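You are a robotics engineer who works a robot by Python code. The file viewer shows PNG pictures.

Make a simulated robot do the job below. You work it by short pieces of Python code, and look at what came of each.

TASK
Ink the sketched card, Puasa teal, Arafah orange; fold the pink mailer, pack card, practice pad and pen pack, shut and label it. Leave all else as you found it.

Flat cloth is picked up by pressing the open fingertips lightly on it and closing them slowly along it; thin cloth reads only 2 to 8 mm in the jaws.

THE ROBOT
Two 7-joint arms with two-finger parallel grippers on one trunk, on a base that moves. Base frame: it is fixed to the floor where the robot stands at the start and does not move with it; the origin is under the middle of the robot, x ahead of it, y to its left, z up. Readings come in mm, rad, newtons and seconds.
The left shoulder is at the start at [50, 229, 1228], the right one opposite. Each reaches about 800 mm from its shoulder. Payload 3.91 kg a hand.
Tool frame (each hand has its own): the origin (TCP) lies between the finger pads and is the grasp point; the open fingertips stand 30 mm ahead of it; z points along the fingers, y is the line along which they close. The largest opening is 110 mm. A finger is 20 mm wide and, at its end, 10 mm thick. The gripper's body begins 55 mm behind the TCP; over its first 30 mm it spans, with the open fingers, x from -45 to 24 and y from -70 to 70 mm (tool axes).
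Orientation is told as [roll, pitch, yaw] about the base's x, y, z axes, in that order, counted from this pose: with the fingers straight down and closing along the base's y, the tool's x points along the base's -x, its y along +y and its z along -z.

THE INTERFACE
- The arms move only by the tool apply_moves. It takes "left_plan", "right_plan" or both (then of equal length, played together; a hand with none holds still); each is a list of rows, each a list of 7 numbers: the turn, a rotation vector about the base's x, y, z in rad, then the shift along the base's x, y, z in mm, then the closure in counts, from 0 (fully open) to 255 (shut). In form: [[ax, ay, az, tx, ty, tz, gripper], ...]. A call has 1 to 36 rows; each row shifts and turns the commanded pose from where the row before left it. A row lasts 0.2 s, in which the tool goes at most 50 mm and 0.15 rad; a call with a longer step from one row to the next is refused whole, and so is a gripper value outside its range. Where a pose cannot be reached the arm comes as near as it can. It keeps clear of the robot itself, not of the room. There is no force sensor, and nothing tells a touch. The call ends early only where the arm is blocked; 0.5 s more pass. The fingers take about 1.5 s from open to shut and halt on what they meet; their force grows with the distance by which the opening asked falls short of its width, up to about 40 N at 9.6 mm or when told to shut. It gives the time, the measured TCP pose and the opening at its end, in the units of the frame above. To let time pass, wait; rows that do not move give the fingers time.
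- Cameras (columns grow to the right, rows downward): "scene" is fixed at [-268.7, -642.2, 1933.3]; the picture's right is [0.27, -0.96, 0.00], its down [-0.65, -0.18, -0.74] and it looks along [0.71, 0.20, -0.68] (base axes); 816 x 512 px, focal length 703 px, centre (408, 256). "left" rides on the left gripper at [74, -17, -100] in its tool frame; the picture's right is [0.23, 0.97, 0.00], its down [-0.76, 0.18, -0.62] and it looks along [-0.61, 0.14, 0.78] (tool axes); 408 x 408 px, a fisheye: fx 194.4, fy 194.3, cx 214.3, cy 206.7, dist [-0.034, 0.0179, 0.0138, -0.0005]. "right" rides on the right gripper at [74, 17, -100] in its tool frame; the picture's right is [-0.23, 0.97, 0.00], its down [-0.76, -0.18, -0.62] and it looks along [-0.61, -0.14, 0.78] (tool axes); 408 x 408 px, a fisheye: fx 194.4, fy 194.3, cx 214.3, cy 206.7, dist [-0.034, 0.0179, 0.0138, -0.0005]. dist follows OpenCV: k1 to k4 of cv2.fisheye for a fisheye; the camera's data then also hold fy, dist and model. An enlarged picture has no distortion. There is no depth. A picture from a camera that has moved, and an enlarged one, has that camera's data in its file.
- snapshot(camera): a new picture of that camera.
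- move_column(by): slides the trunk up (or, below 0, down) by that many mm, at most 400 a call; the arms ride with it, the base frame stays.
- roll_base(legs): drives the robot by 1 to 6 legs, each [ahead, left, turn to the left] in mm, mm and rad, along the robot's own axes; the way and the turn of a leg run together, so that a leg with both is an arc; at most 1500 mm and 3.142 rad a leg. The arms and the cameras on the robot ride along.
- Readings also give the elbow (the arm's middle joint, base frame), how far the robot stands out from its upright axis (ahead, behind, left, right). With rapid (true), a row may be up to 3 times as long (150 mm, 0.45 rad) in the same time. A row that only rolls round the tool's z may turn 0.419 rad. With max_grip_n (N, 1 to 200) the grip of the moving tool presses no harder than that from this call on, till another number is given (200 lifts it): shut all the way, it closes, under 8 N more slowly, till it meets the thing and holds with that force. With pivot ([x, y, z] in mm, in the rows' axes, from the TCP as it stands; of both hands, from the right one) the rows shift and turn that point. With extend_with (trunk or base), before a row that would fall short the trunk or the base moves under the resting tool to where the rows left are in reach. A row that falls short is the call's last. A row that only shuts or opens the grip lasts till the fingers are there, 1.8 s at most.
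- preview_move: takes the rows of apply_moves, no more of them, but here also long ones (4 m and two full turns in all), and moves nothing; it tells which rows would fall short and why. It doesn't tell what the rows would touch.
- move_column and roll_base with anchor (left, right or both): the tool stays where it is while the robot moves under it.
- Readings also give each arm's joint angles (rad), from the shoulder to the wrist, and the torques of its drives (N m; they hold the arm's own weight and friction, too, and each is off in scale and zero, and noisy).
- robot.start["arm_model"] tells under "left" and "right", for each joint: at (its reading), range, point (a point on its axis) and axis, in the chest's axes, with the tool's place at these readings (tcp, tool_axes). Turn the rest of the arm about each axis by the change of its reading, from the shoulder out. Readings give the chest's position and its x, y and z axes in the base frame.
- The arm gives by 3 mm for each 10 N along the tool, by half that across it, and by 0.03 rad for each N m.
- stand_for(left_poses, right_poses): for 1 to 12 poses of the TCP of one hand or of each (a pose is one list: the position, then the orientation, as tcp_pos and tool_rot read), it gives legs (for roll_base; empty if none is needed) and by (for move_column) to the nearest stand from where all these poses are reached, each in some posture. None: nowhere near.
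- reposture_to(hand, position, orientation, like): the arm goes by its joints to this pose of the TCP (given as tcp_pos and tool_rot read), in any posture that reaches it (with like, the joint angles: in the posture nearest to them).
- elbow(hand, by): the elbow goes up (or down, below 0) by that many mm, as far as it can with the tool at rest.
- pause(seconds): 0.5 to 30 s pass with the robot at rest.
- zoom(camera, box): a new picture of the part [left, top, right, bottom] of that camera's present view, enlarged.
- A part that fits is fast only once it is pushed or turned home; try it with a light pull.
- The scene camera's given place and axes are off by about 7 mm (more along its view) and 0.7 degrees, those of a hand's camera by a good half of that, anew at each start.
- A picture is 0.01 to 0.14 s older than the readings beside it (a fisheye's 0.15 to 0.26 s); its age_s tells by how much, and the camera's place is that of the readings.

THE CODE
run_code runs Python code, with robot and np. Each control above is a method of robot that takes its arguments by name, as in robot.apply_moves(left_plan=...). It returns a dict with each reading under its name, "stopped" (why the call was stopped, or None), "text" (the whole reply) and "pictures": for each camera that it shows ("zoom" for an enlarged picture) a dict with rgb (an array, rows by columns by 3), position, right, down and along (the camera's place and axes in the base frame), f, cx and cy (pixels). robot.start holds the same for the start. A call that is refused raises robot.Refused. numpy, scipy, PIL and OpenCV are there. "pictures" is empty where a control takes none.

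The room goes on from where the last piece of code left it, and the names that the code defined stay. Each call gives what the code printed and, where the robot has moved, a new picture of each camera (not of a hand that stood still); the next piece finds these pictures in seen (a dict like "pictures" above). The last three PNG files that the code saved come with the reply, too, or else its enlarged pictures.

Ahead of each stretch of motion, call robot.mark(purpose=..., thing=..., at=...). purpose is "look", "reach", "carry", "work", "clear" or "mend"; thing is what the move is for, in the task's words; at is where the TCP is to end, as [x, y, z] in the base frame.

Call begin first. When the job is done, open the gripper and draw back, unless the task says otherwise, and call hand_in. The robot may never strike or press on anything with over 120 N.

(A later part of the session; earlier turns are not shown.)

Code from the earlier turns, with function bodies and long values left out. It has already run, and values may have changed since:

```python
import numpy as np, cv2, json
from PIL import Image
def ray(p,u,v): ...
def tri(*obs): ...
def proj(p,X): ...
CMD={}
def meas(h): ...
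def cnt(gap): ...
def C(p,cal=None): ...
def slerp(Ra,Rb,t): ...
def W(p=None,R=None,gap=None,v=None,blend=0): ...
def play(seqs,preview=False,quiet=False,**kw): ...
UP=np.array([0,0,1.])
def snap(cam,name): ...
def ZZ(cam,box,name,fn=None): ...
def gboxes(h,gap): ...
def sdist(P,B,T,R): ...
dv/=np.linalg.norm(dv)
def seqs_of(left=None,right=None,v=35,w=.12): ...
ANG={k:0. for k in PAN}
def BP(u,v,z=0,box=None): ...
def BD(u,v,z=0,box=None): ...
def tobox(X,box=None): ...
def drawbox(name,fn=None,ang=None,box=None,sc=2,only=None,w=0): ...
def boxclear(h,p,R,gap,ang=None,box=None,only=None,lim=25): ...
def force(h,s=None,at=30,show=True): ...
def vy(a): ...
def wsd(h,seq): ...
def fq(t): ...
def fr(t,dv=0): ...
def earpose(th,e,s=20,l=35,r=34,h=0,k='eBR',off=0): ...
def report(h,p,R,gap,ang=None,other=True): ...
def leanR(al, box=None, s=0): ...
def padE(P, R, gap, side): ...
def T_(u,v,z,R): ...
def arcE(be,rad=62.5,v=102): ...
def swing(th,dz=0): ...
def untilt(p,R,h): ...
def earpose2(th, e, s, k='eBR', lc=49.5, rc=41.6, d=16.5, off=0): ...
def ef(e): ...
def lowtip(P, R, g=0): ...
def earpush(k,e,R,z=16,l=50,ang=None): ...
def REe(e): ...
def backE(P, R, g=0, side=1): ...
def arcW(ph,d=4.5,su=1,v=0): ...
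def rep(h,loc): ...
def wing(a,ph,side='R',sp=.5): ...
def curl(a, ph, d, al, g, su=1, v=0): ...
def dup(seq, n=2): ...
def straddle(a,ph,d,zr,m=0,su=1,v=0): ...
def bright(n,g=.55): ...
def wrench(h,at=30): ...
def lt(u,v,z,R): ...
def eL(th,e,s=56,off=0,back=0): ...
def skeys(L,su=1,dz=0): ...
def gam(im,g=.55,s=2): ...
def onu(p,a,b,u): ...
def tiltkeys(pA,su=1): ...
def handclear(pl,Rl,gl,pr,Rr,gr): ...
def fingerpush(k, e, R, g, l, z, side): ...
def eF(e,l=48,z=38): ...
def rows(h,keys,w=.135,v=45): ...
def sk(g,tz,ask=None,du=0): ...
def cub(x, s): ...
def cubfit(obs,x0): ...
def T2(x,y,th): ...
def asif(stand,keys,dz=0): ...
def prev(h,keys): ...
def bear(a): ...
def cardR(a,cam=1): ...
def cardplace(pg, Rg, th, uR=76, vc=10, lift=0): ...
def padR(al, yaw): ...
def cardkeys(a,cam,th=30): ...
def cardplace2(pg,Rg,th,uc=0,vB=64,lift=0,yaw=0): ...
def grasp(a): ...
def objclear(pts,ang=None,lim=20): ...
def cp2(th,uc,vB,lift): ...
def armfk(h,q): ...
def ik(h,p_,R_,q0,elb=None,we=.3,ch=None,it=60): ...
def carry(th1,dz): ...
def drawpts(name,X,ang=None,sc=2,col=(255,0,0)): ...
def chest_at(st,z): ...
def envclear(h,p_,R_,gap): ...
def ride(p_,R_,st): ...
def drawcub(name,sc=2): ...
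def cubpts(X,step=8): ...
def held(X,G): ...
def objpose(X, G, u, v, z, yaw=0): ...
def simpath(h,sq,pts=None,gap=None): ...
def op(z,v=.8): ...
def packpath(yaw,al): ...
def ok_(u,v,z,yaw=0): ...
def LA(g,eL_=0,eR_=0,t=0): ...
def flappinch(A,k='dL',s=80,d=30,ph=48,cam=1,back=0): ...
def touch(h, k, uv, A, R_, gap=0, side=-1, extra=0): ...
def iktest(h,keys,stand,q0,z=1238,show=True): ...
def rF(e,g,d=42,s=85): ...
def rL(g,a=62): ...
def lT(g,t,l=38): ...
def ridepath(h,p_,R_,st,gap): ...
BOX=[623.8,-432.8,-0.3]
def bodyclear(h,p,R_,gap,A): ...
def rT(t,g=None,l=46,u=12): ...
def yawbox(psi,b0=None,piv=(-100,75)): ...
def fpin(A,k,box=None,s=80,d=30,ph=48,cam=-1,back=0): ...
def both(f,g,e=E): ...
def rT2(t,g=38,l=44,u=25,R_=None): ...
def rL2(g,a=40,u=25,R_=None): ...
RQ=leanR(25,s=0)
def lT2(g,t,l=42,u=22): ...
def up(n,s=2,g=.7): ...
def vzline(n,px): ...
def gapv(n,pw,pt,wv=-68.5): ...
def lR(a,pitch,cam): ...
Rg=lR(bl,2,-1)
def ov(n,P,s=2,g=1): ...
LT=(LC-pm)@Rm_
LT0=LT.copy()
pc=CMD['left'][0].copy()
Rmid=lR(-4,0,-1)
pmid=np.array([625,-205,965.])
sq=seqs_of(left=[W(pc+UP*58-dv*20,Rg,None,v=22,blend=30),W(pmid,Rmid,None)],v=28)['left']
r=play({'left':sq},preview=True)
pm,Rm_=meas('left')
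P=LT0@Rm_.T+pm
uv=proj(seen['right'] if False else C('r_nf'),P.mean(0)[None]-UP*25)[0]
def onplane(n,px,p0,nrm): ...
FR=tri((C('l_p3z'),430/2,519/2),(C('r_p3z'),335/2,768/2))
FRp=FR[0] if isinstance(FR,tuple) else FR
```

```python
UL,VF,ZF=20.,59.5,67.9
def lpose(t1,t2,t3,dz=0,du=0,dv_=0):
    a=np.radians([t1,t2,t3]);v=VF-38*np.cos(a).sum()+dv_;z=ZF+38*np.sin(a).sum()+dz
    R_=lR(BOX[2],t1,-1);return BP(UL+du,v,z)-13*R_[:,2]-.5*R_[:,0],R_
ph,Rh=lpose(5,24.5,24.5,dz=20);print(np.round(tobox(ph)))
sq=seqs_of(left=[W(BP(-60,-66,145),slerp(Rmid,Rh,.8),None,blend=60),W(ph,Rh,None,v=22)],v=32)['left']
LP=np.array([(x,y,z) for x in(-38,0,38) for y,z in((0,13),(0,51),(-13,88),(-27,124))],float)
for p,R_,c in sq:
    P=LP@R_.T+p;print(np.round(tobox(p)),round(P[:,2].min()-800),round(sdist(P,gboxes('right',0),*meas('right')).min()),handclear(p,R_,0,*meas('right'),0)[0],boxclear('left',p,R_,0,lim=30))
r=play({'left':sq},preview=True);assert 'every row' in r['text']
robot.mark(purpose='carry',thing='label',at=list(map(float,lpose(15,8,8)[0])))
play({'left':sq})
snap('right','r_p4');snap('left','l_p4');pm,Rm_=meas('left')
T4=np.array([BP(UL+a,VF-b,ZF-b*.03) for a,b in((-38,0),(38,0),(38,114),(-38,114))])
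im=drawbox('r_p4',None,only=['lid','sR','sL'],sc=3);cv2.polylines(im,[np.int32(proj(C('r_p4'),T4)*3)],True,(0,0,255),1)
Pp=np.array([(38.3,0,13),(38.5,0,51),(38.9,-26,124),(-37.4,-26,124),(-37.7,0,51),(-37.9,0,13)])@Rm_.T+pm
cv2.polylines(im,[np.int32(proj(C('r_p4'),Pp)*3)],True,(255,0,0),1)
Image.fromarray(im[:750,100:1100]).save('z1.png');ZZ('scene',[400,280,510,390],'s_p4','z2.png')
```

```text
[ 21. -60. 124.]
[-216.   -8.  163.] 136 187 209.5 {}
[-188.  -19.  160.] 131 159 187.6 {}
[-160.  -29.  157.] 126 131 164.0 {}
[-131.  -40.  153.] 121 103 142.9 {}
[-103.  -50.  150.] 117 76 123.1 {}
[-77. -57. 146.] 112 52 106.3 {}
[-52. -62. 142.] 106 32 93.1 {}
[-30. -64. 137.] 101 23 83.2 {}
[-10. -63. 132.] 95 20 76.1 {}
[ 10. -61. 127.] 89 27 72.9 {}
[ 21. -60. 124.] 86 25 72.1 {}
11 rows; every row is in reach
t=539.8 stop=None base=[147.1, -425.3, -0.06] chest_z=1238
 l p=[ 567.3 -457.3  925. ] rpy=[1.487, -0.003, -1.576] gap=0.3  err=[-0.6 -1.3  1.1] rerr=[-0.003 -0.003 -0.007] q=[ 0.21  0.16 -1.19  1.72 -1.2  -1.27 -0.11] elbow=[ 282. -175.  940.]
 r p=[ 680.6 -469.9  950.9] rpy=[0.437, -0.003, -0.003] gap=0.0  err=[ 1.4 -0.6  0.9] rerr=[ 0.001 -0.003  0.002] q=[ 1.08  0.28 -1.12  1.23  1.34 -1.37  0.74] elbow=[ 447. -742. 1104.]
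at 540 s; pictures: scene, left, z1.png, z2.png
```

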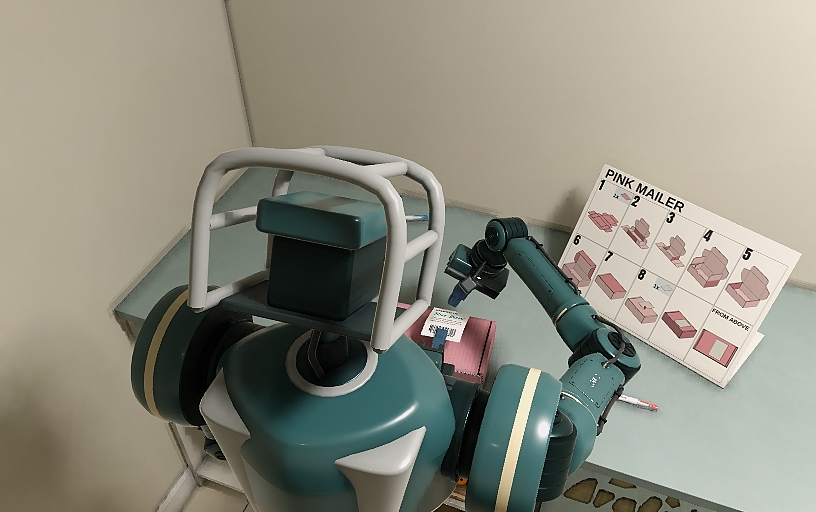

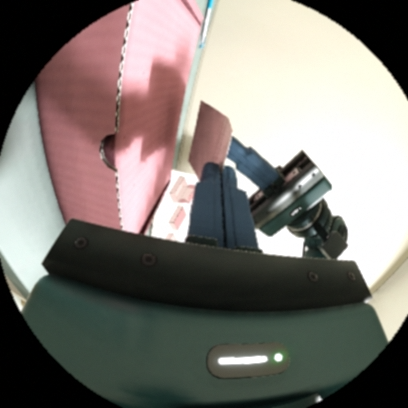

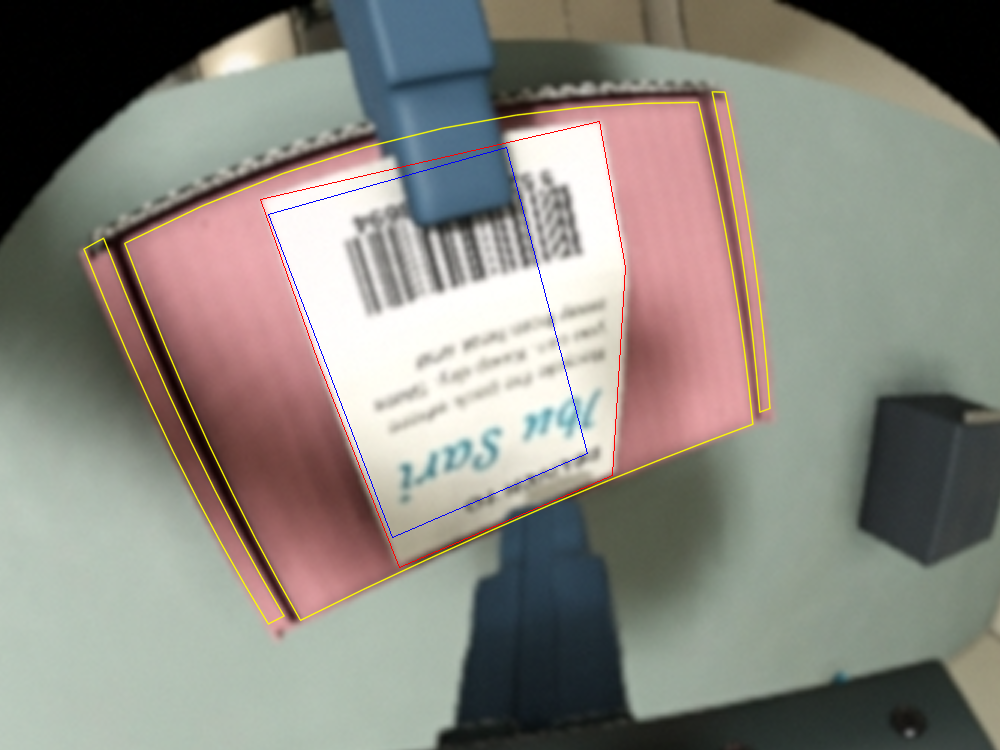

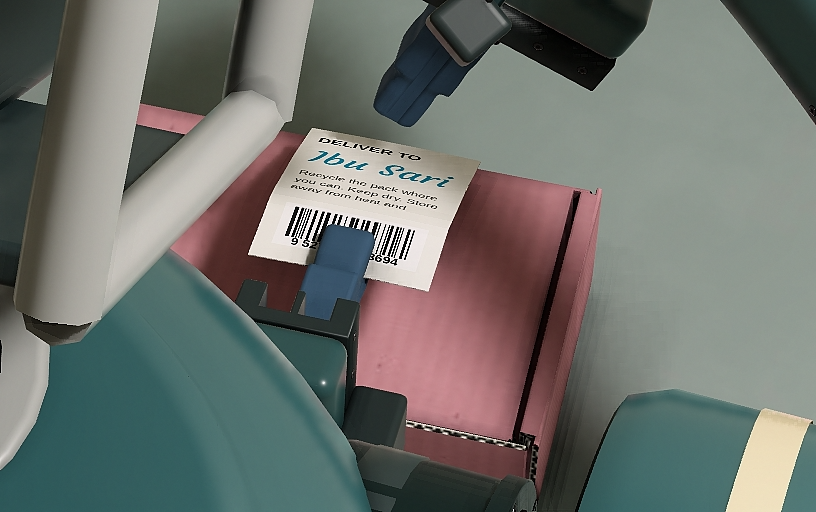

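```python
def rP(u,v,press=0,R_=None):
    R_=RQ if R_ is None else R_
    return touch('right','lid',(u,136.7+73.5-v),ANG,R_)-UP*press,R_
cor=dict(du=-1.2,dv_=.5)
LS=[(5,24.5,24.5,15),(5,24.5,24.5,6),(5,24.5,24.5,-1),(8,19,19,-1),(12,13,13,-1),(15,8.5,8.5,-1)]
SL=[(*lpose(a,b,c,dz=d,**cor),255.) for a,b,c,d in LS];SL+=[SL[-1]]*3
pr0=CMD['right'][0];pp_=rP(12,43)[0];print(np.round(tobox(pp_),1))
hz=[50,48,44,36,25,14,6,-1,-4.5]
SR=[(pp_+(pr0-pp_)*np.array([1,1,0])*max(0,(h-10)/42)+UP*h,RQ,255.) for h in hz]
print([handclear(*a[:2],0,*b[:2],0)[0] for a,b in zip(SL,SR)],boxclear('left',*SL[-1][:2],0,lim=30),envclear('left',*SL[-1][:2],0))
r=play({'left':SL,'right':SR},preview=True);assert 'every row' in r['text']
robot.mark(purpose='work',thing='label',at=list(map(float,SR[-1][0])))
play({'left':SL,'right':SR})
force('left');force('right')
snap('right','r_p5');im=drawbox('r_p5',None,only=['lid','sR','sL'],sc=3);cv2.polylines(im,[np.int32(proj(C('r_p5'),T4)*3)],True,(0,0,255),1)
Image.fromarray(im[:750,100:1100]).save('z1.png');ZZ('scene',[400,290,510,390],'s_p5','z2.png');ZZ('left',[150,70,280,200],'l_p5');Image.fromarray(up('l_p5',2,1)).save('z3.png')
```

```text
[ 24.7  43.  100.4]
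[69.7, 69.3, 68.6, 69.1, 65.3, 54.8, 49.8, 46.8, 45.6] {'front': 10.9, 'lid': 8.7, 'tuck': 11.2} {'tab': 46, 'disp': 324, 'wall': 648}
9 rows; every row is in reach
t=541.9 stop=None base=[147.1, -425.3, -0.06] chest_z=1238
 l p=[ 565.9 -457.6  891.7] rpy=[1.309, -0.004, -1.567] gap=0.3  err=[ 2.  -2.8  0.4] rerr=[-0.004 -0.     0.002] q=[ 0.19  0.15 -1.16  1.71 -1.04 -1.27 -0.17] elbow=[ 276. -176.  936.]
 r p=[ 671.3 -460.6  898.6] rpy=[0.437, -0.003, -0.003] gap=0.0  err=[-0.1 -0.6  2.7] rerr=[ 0.001 -0.003  0.002] q=[ 1.01  0.26 -1.17  1.17  1.31 -1.27  0.7 ] elbow=[ 439. -733. 1085.]
left force on hand (box u,v,z) [-0.7 -5.6  2.1] dtau [ 3.18  1.35  0.02 -1.44  0.11  0.    0.02]
right force on hand (box u,v,z) [ 2.4 -2.2  5.1] dtau [-0.38 -0.28 -2.18 -0.2  -0.35  0.4   0.05]
at 542 s; pictures: scene, right, left, z1.png, z2.png, z3.png
```

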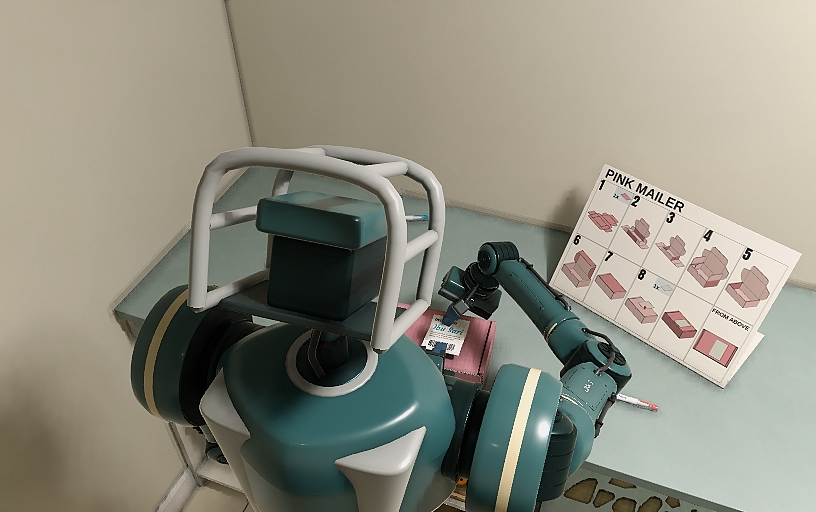

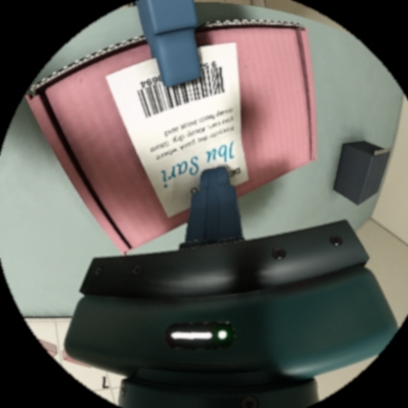

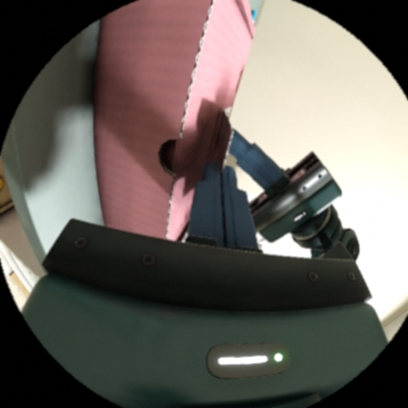

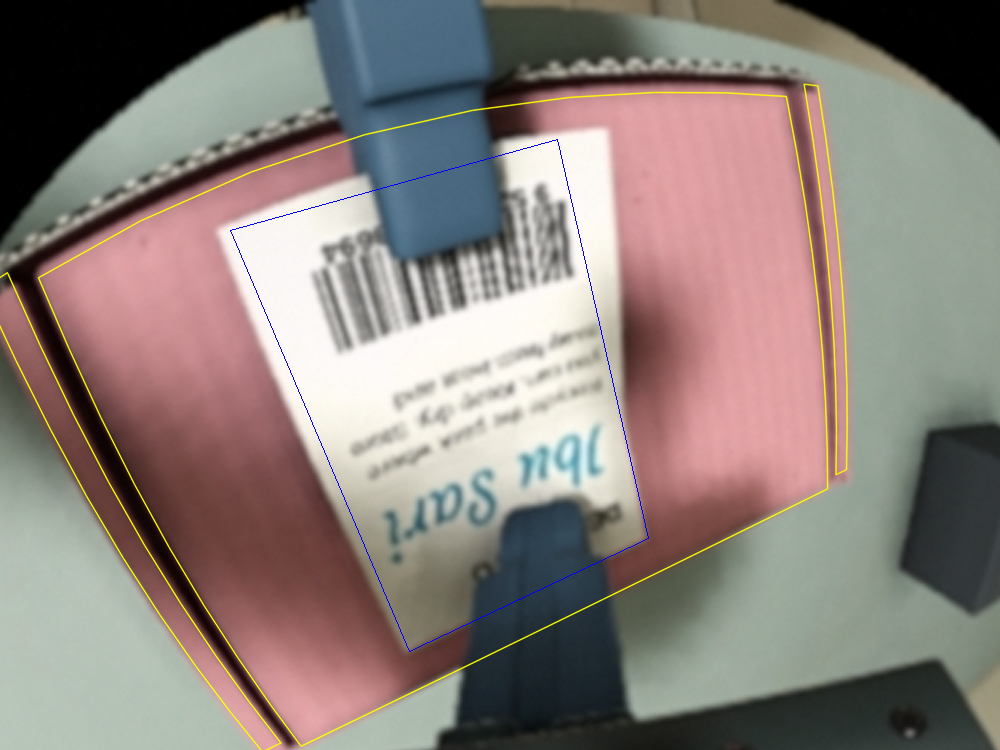

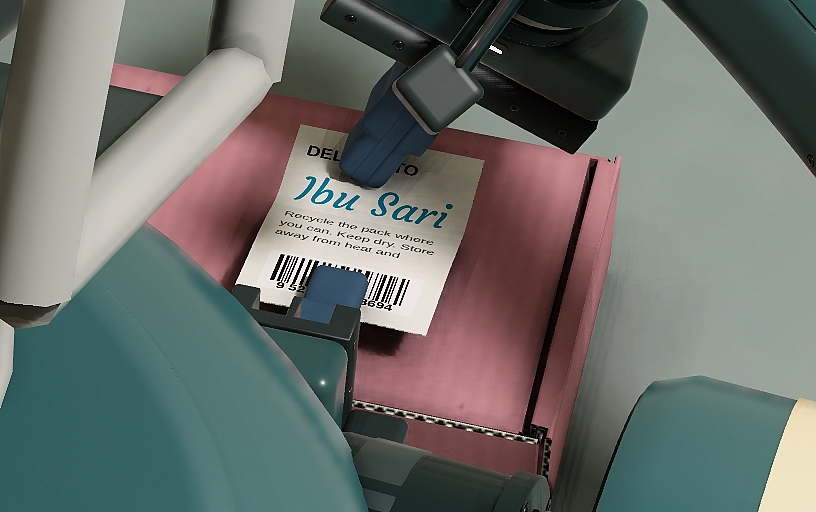

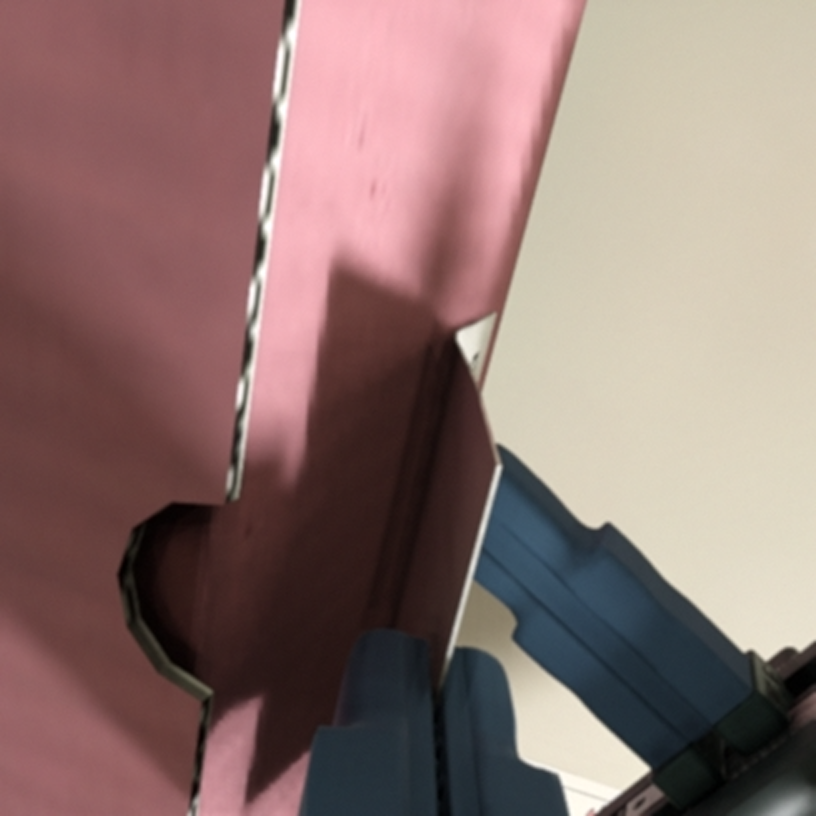

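```python
pc,Rc=CMD['left'][0].copy(),CMD['left'][1];pr=CMD['right'][0].copy()
SL=[(pc+UP*1.5,Rc,cnt(8))]*2+[(pc+UP*1.5-Rc[:,2]*b+UP*(-z),Rc,cnt(8)) for b,z in((6,0),(17,1),(31,3),(45,6),(52,8))]
SR=[(pr-UP*min(2.5,1.3*(i+1)),RQ,255.) for i in range(len(SL))]
print([boxclear('left',p,R_,8,lim=30) for p,R_,c in SL])
r=play({'left':SL,'right':SR},preview=True);assert 'every row' in r['text']
robot.mark(purpose='clear',thing='label',at=list(map(float,SL[-1][0])))
play({'left':SL,'right':SR})
force('left');force('right')
ZZ('scene',[400,290,510,390],'s_p6','z2.png');ZZ('left',[150,70,280,200],'l_p6');ZZ('right',[80,20,300,240],'r_p6');Image.fromarray(np.hstack([up('l_p6',2,1),up('r_p6',2,1)])).save('z3.png')
```

```text
[{'front': 8.4, 'lid': 6.3, 'tuck': 8.7}, {'front': 8.4, 'lid': 6.3, 'tuck': 8.7}, {'front': 8.4, 'lid': 8.2, 'tuck': 10.4}, {'front': 10.1, 'lid': 10.3, 'tuck': 13.7}, {'front': 11.5, 'lid': 12.6, 'tuck': 13.7}, {'front': 13.4, 'lid': 21.2, 'tuck': 21.1}, {'front': 17.7, 'lid': 26.9, 'tuck': 26.4}]
7 rows; every row is in reach
t=543.7 stop=None base=[147.1, -425.3, -0.06] chest_z=1239
 l p=[ 514.1 -457.7  900. ] rpy=[1.309, -0.004, -1.567] gap=8.2  err=[ 0.4 -2.9  1.7] rerr=[-0.004 -0.     0.002] q=[ 0.2   0.2  -1.34  1.81 -1.05 -1.45 -0.13] elbow=[ 278. -164.  940.]
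 r p=[ 671.3 -460.6  898.4] rpy=[0.439, -0.003, -0.004] gap=0.0  err=[-0.1 -0.6  5. ] rerr=[ 0.003 -0.003  0.001] q=[ 1.01  0.26 -1.17  1.17  1.31 -1.27  0.7 ] elbow=[ 442. -731. 1081.]
left force on hand (box u,v,z) [-0.5 -6.7  2.6] dtau [ 3.46  1.34  0.44 -1.79  0.14 -0.02  0.01]
right force on hand (box u,v,z) [ 1.8 -2.8  7.8] dtau [-1.26  0.26 -2.96 -1.04 -0.75  0.24 -0.05]
at 544 s; pictures: scene, left, z2.png, z3.png
```

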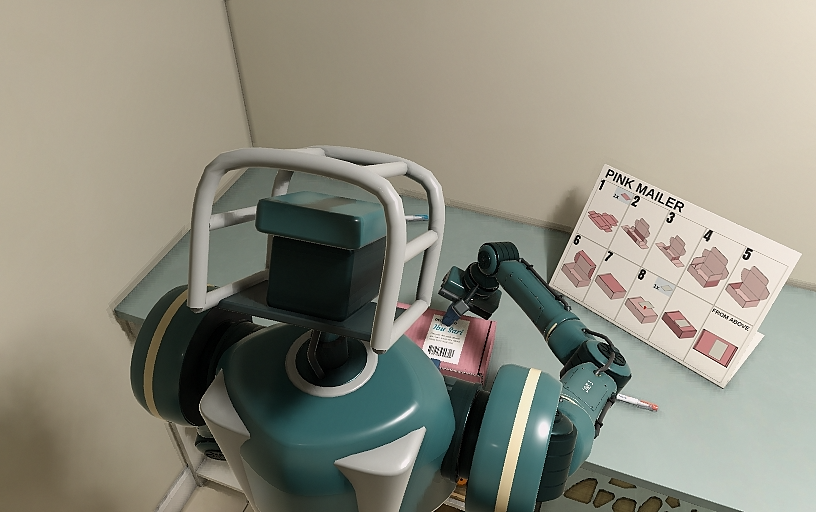

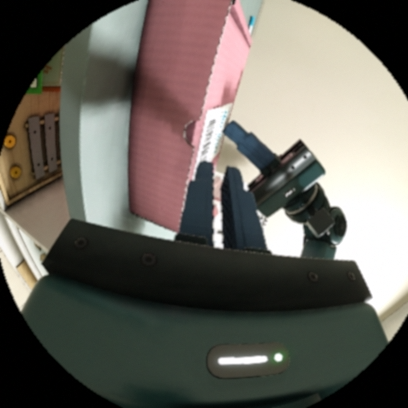

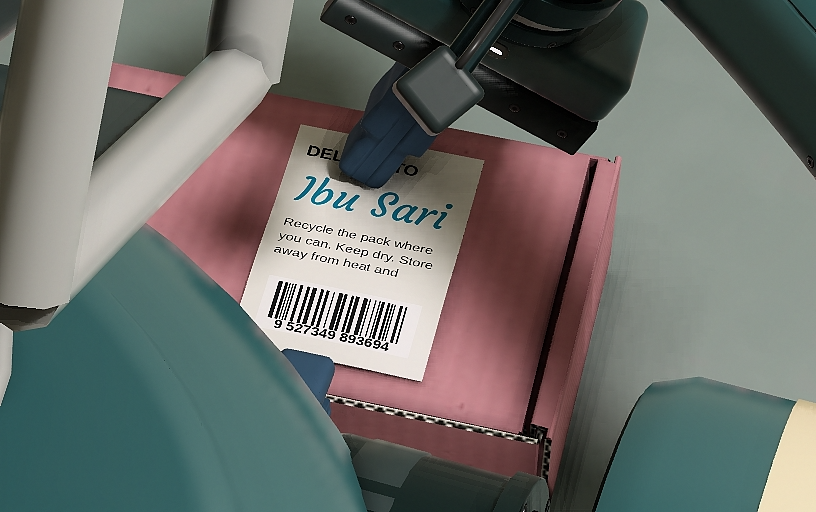

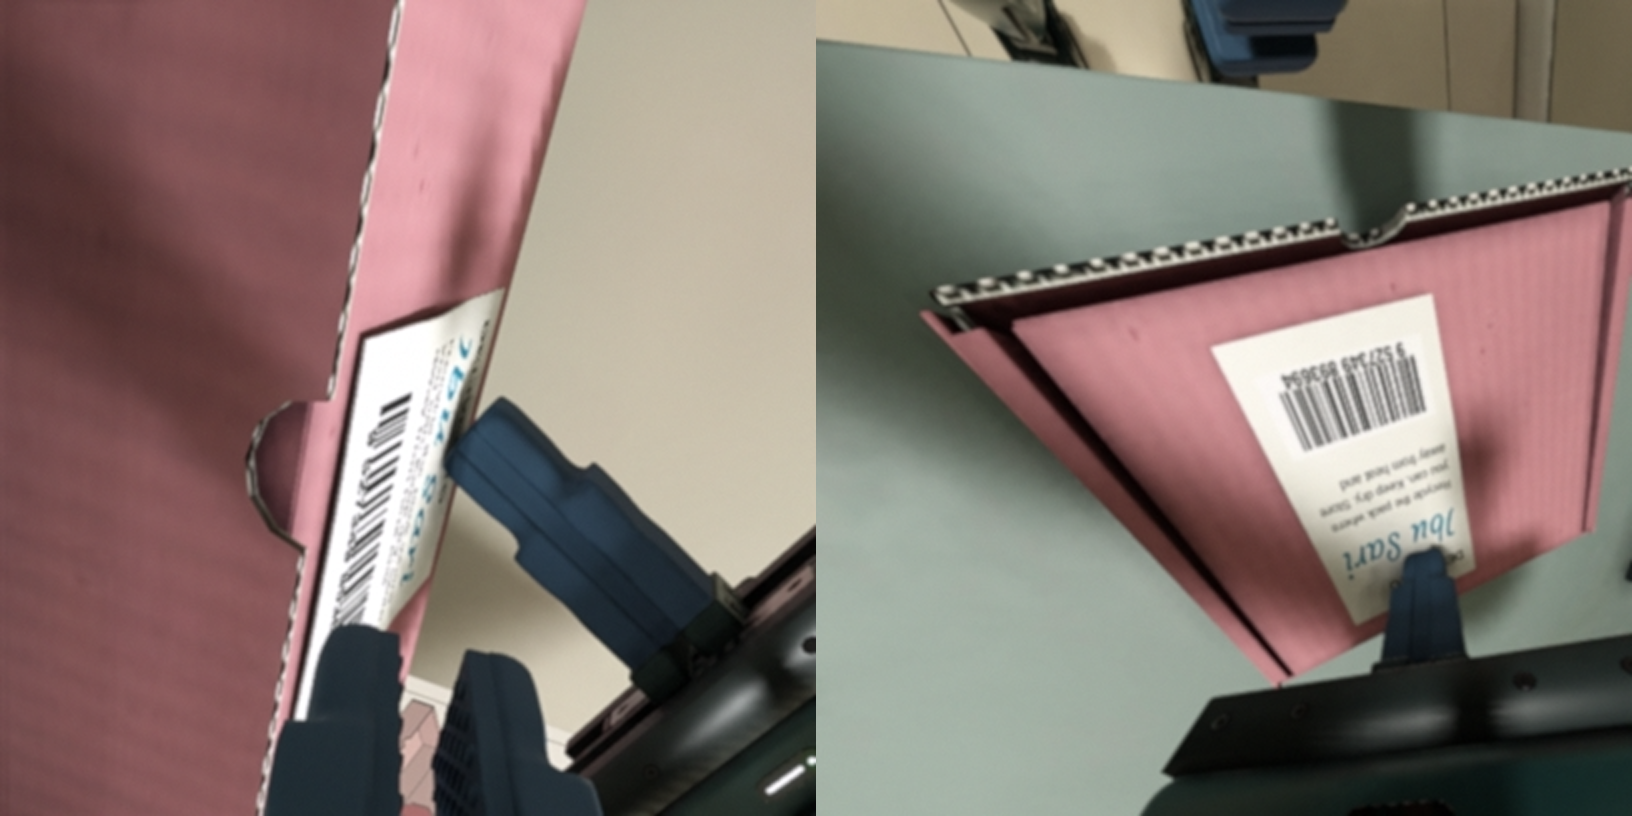

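```python
def pat(v0,v1,u=12,pr_=7,u0=None):
    a=rP(u if u0 is None else u0,v0)[0];b=rP(u,v1)[0]
    return [(p,RQ,255.) for p in(a+UP*4+(b-a)*.05,(a+b)/2+UP*11,b+UP*5,b-UP*2,b-UP*pr_,b-UP*pr_)]
s1=pat(43,3);s2=pat(3,-36,pr_=8)
print([handclear(*meas('left'),8,*k[:2],0)[0] for k in s2])
r=play({'right':s1+s2},preview=True);assert 'every row' in r['text']
robot.mark(purpose='work',thing='label',at=list(map(float,s1[-1][0])))
play({'right':s1},quiet=True);force('right');print(np.round(meas('right')[0]-CMD['right'][0],1))
ZZ('left',[175,90,255,170],'l_p7')
robot.mark(purpose='work',thing='label',at=list(map(float,s2[-1][0])))
play({'right':s2});force('right')
ZZ('left',[175,90,255,170],'l_p8');Image.fromarray(np.hstack([up('l_p7',2,1),up('l_p8',2,1)])).save('z3.png');ZZ('scene',[400,290,510,390],'s_p8','z2.png')
```

```text
[52.2, 38.5, 19.5, 15.5, 13.4, 13.4]
12 rows; every row is in reach
right force on hand (box u,v,z) [ 1.2 -2.   7.4] dtau [-1.14  0.64 -2.88 -1.05 -0.71 -0.02 -0.04]
[-1.1 -1.7  3.1]
t=546.6 stop=None base=[147.0, -425.3, -0.06] chest_z=1239
 l p=[ 514.5 -457.9  899.9] rpy=[1.312, -0.004, -1.566] gap=8.2  err=[ 0.8 -3.1  1.6] rerr=[-0.004 -0.003  0.003] q=[ 0.2   0.2  -1.33  1.81 -1.05 -1.45 -0.13] elbow=[ 278. -162.  937.]
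 r p=[ 591.6 -460.3  896.4] rpy=[0.441, -0.004, -0.004] gap=0.0  err=[-0.8 -0.2  6.1] rerr=[ 0.005 -0.004  0.001] q=[ 0.9   0.42 -1.21  1.58  1.22 -1.25  0.94] elbow=[ 410. -780. 1064.]
right force on hand (box u,v,z) [ 1.4 -1.5  8.9] dtau [-1.51  0.84 -3.59 -1.18 -0.7  -0.24  0.  ]
at 547 s; pictures: scene, right, z3.png, z2.png
```

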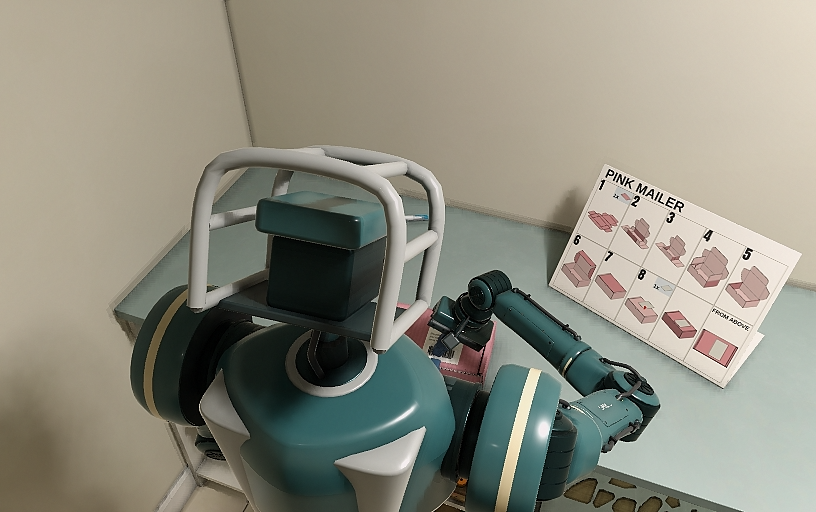

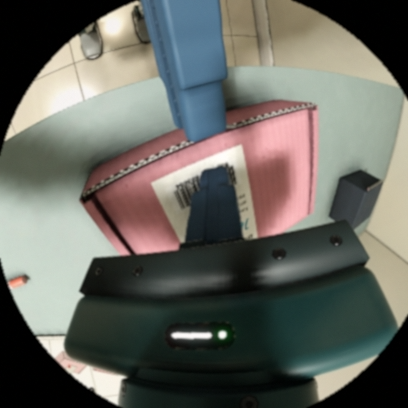

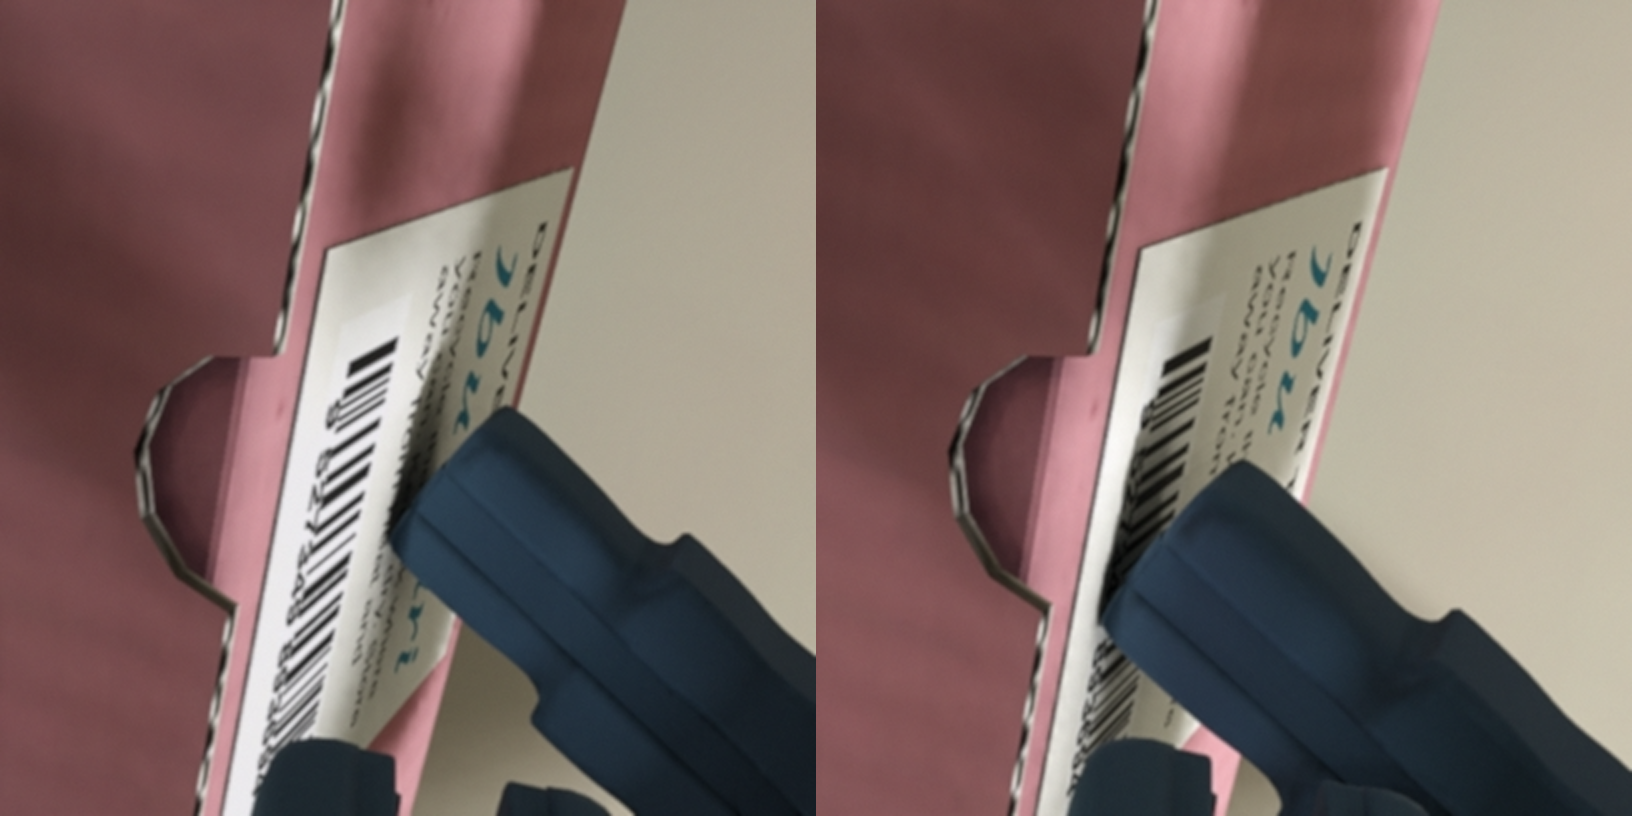

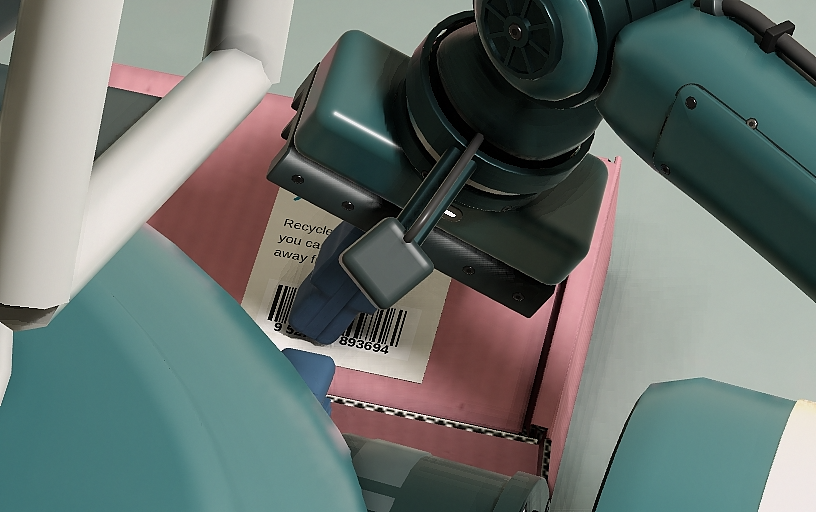

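```python
pr=CMD['right'][0].copy()
sq=[(pr+BD(*d),RQ,255.) for d in((0,0,7),(1,2,20),(5,12,42),(10,24,62),(12,30,70))]
r=play({'right':sq},preview=True);assert 'every row' in r['text']
robot.mark(purpose='clear',thing='label',at=list(map(float,sq[-1][0])))
play({'right':sq})
ZZ('left',[175,90,255,170],'l_p9');ZZ('left',[195,95,240,140],'l_p9b');Image.fromarray(np.hstack([up('l_p9',2,1),up('l_p9b',2,1)])).save('z3.png');ZZ('scene',[410,305,500,385],'s_p9');Image.fromarray(up('s_p9',2,1)).save('z2.png')
```

```text
5 rows; every row is in reach
t=548.0 stop=None base=[147.1, -425.3, -0.06] chest_z=1238
 l p=[ 515.1 -455.9  898.5] rpy=[1.311, -0.005, -1.568] gap=8.2  err=[ 1.4 -1.1  0.2] rerr=[-0.005 -0.002  0.001] q=[ 0.2   0.2  -1.33  1.81 -1.05 -1.45 -0.13] elbow=[ 278. -162.  937.]
 r p=[ 623.8 -472.9  960.1] rpy=[0.435, 0.0, -0.002] gap=0.0  err=[ 1.4 -0.8 -0.2] rerr=[-0.001  0.     0.003] q=[ 1.02  0.41 -1.13  1.54  1.32 -1.39  0.92] elbow=[ 429. -781. 1096.]
at 548 s; pictures: scene, right, z3.png, z2.png
```

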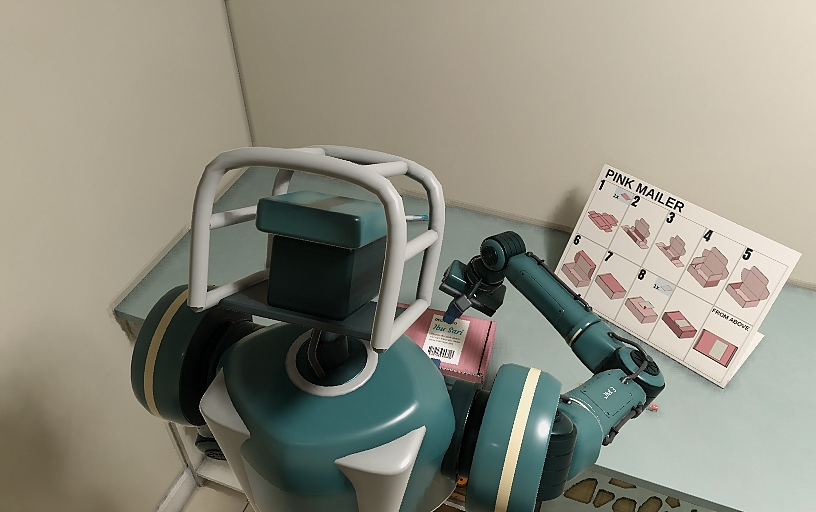

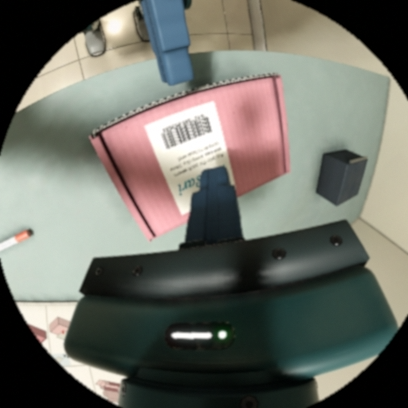

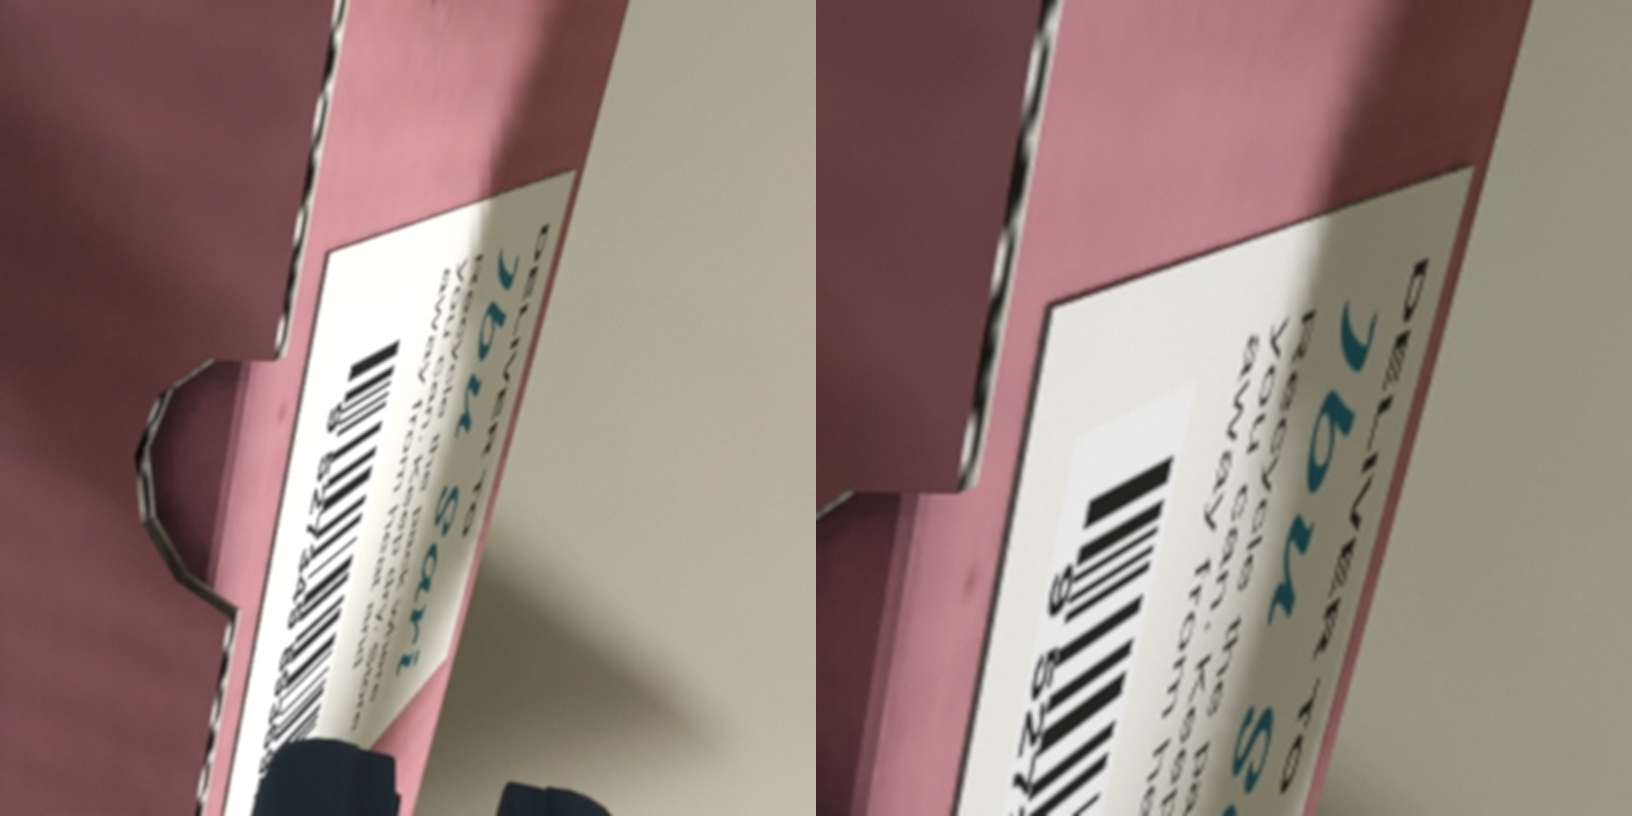

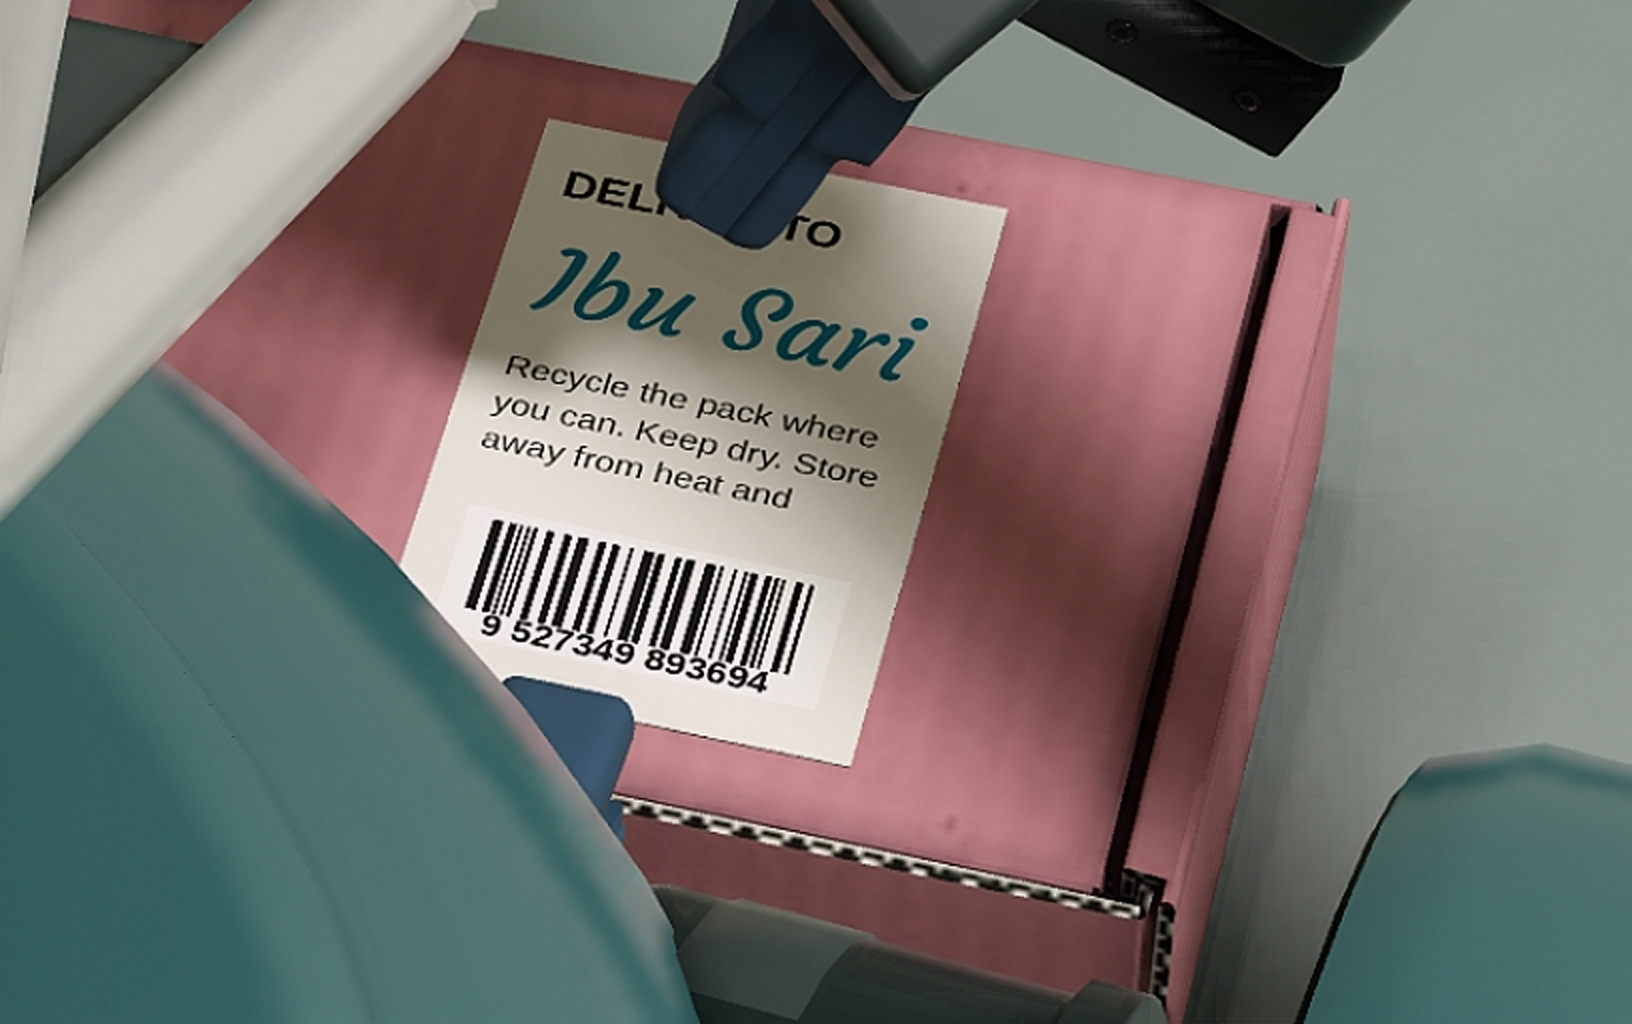

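```python
U_=BD(1,0,0)
for n,cr,nt,far in(('l_p6',(362,335),(329,400),(503,289)),('l_p7',(328,249),(275,355),(573,167)),('l_p9',(329,252),(276,358),(575,170))):
    a=tobox(onplane(n,cr,BP(0,-54.5,0),BD(0,1,0)));b=tobox(onplane(n,nt,BP(0,-75,0),BD(0,1,0)));c=tobox(onplane(n,far,BP(0,59.5,0),BD(0,1,0)))
    print(n,'corner',np.round(a,1),'notch',np.round(b,1),'corner-notch z',round(a[2]-b[2],2),'far',np.round(c,1))
def crop(n,P,r=70):
    c=C(n);uv=proj(c,P[None])[0];s=1400/c['f'];M=np.float32([[s*3,0,400-uv[0]*s*3],[0,s*3,300-uv[1]*s*3]]);return cv2.warpAffine(c['rgb'],M,(800,600),flags=cv2.INTER_CUBIC)
P=BP(-17,-35,65);Image.fromarray(np.hstack([crop('l_p6',P),crop('l_p9',P)])).save('z1.png')
ZZ('right',[80,60,300,260],'r_p9');Image.fromarray(up('r_p9',2,1)).save('z2.png')
```

```text
l_p6 corner [-17.5 -54.5  64.5] notch [-12.1 -75.   67. ] corner-notch z -2.49 far [-16.8  59.5  67.7]
l_p7 corner [-17.4 -54.5  64.4] notch [-12.4 -75.   67.1] corner-notch z -2.71 far [-17.4  59.5  68.1]
l_p9 corner [-18.  -54.5  63.4] notch [-13.  -75.   66.1] corner-notch z -2.7 far [-17.8  59.5  67.4]
at 548 s; pictures: z1.png, z2.png
```

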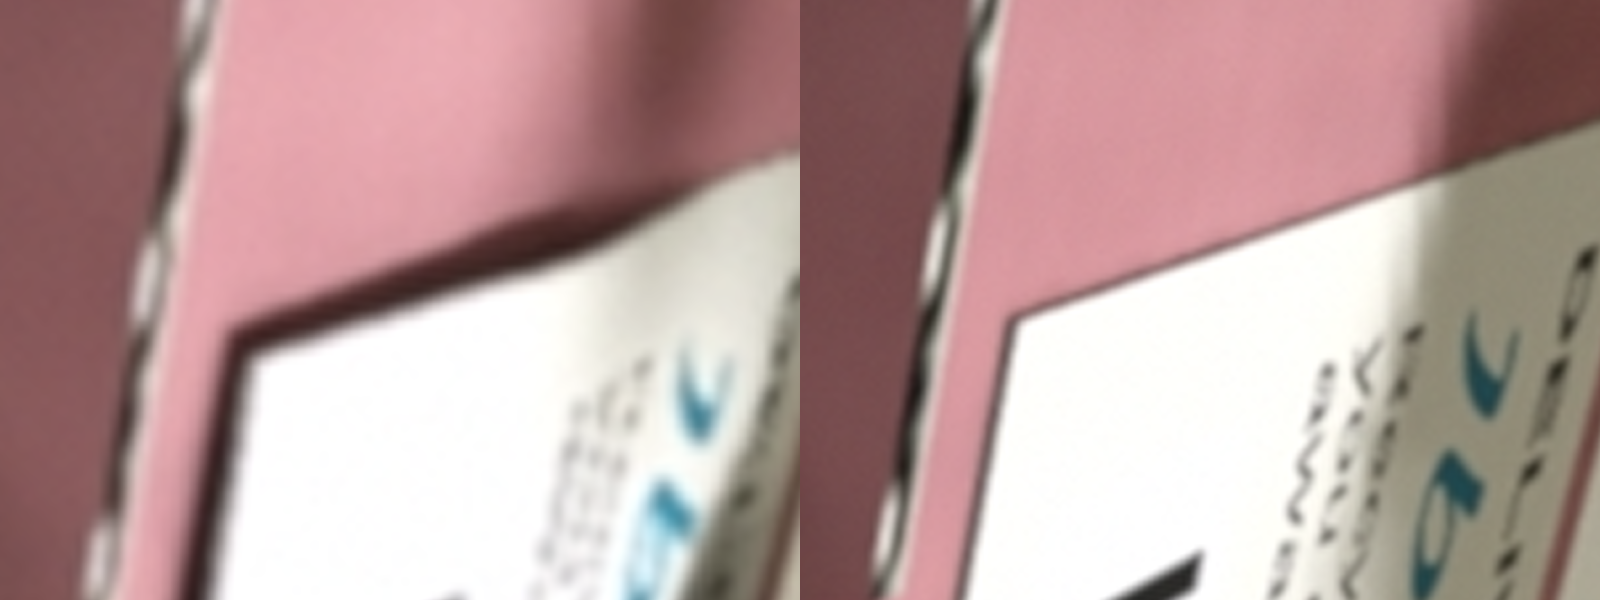

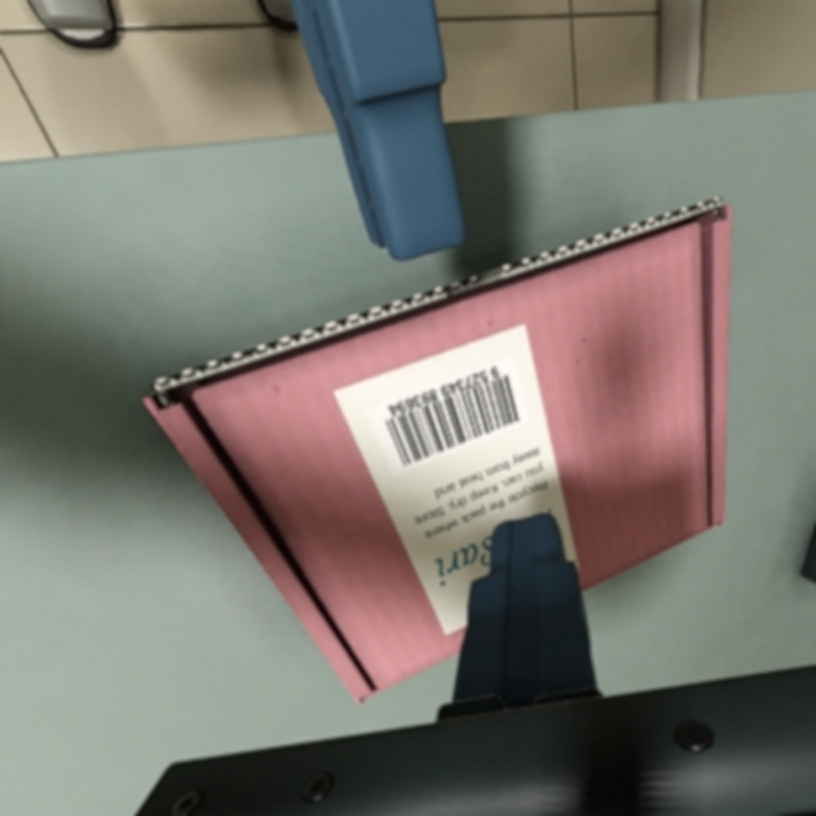

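```python
pL,RL1=CMD['left'][:2];pR=CMD['right'][0]
pLe=np.array([490,-235,965.]);pRe=np.array([560,-650,1060.])
wl=[W(pL+np.array([-15,50,25.]),RL1,30,blend=25),W(pLe,lR(-5,20,-1),110)]
wr=[W(pRe,leanR(30,s=-10),110)]
sq=seqs_of(left=wl,right=wr,v=32)
for a,b in zip(sq['left'],sq['right']):
    gl=110*(1-a[2]/255);gr=110*(1-b[2]/255)
    print(round(gl),round(gr),boxclear('left',*a[:2],gl,lim=30),boxclear('right',*b[:2],gr,lim=30),envclear('left',*a[:2],gl)['tab'],handclear(*a[:2],gl,*b[:2],gr)[0],wsd('left',[a]),wsd('right',[b]))
r=play(sq,preview=True)
```

```text
30 110 {'front': 21.3} {} 73 77.2 [392] [455]
30 110 {} {} 85 78.4 [365] [437]
110 110 {} {} 56 76.0 [339] [420]
110 110 {} {} 63 115.6 [315] [404]
110 110 {} {} 70 161.4 [292] [390]
110 110 {} {} 78 209.4 [272] [378]
110 110 {} {} 86 258.1 [254] [368]
110 110 {} {} 93 301.4 [239] [360]
110 110 {} {} 97 324.1 [233] [357]
9 rows; every row is in reach
at 548 s; pictures: scene
```

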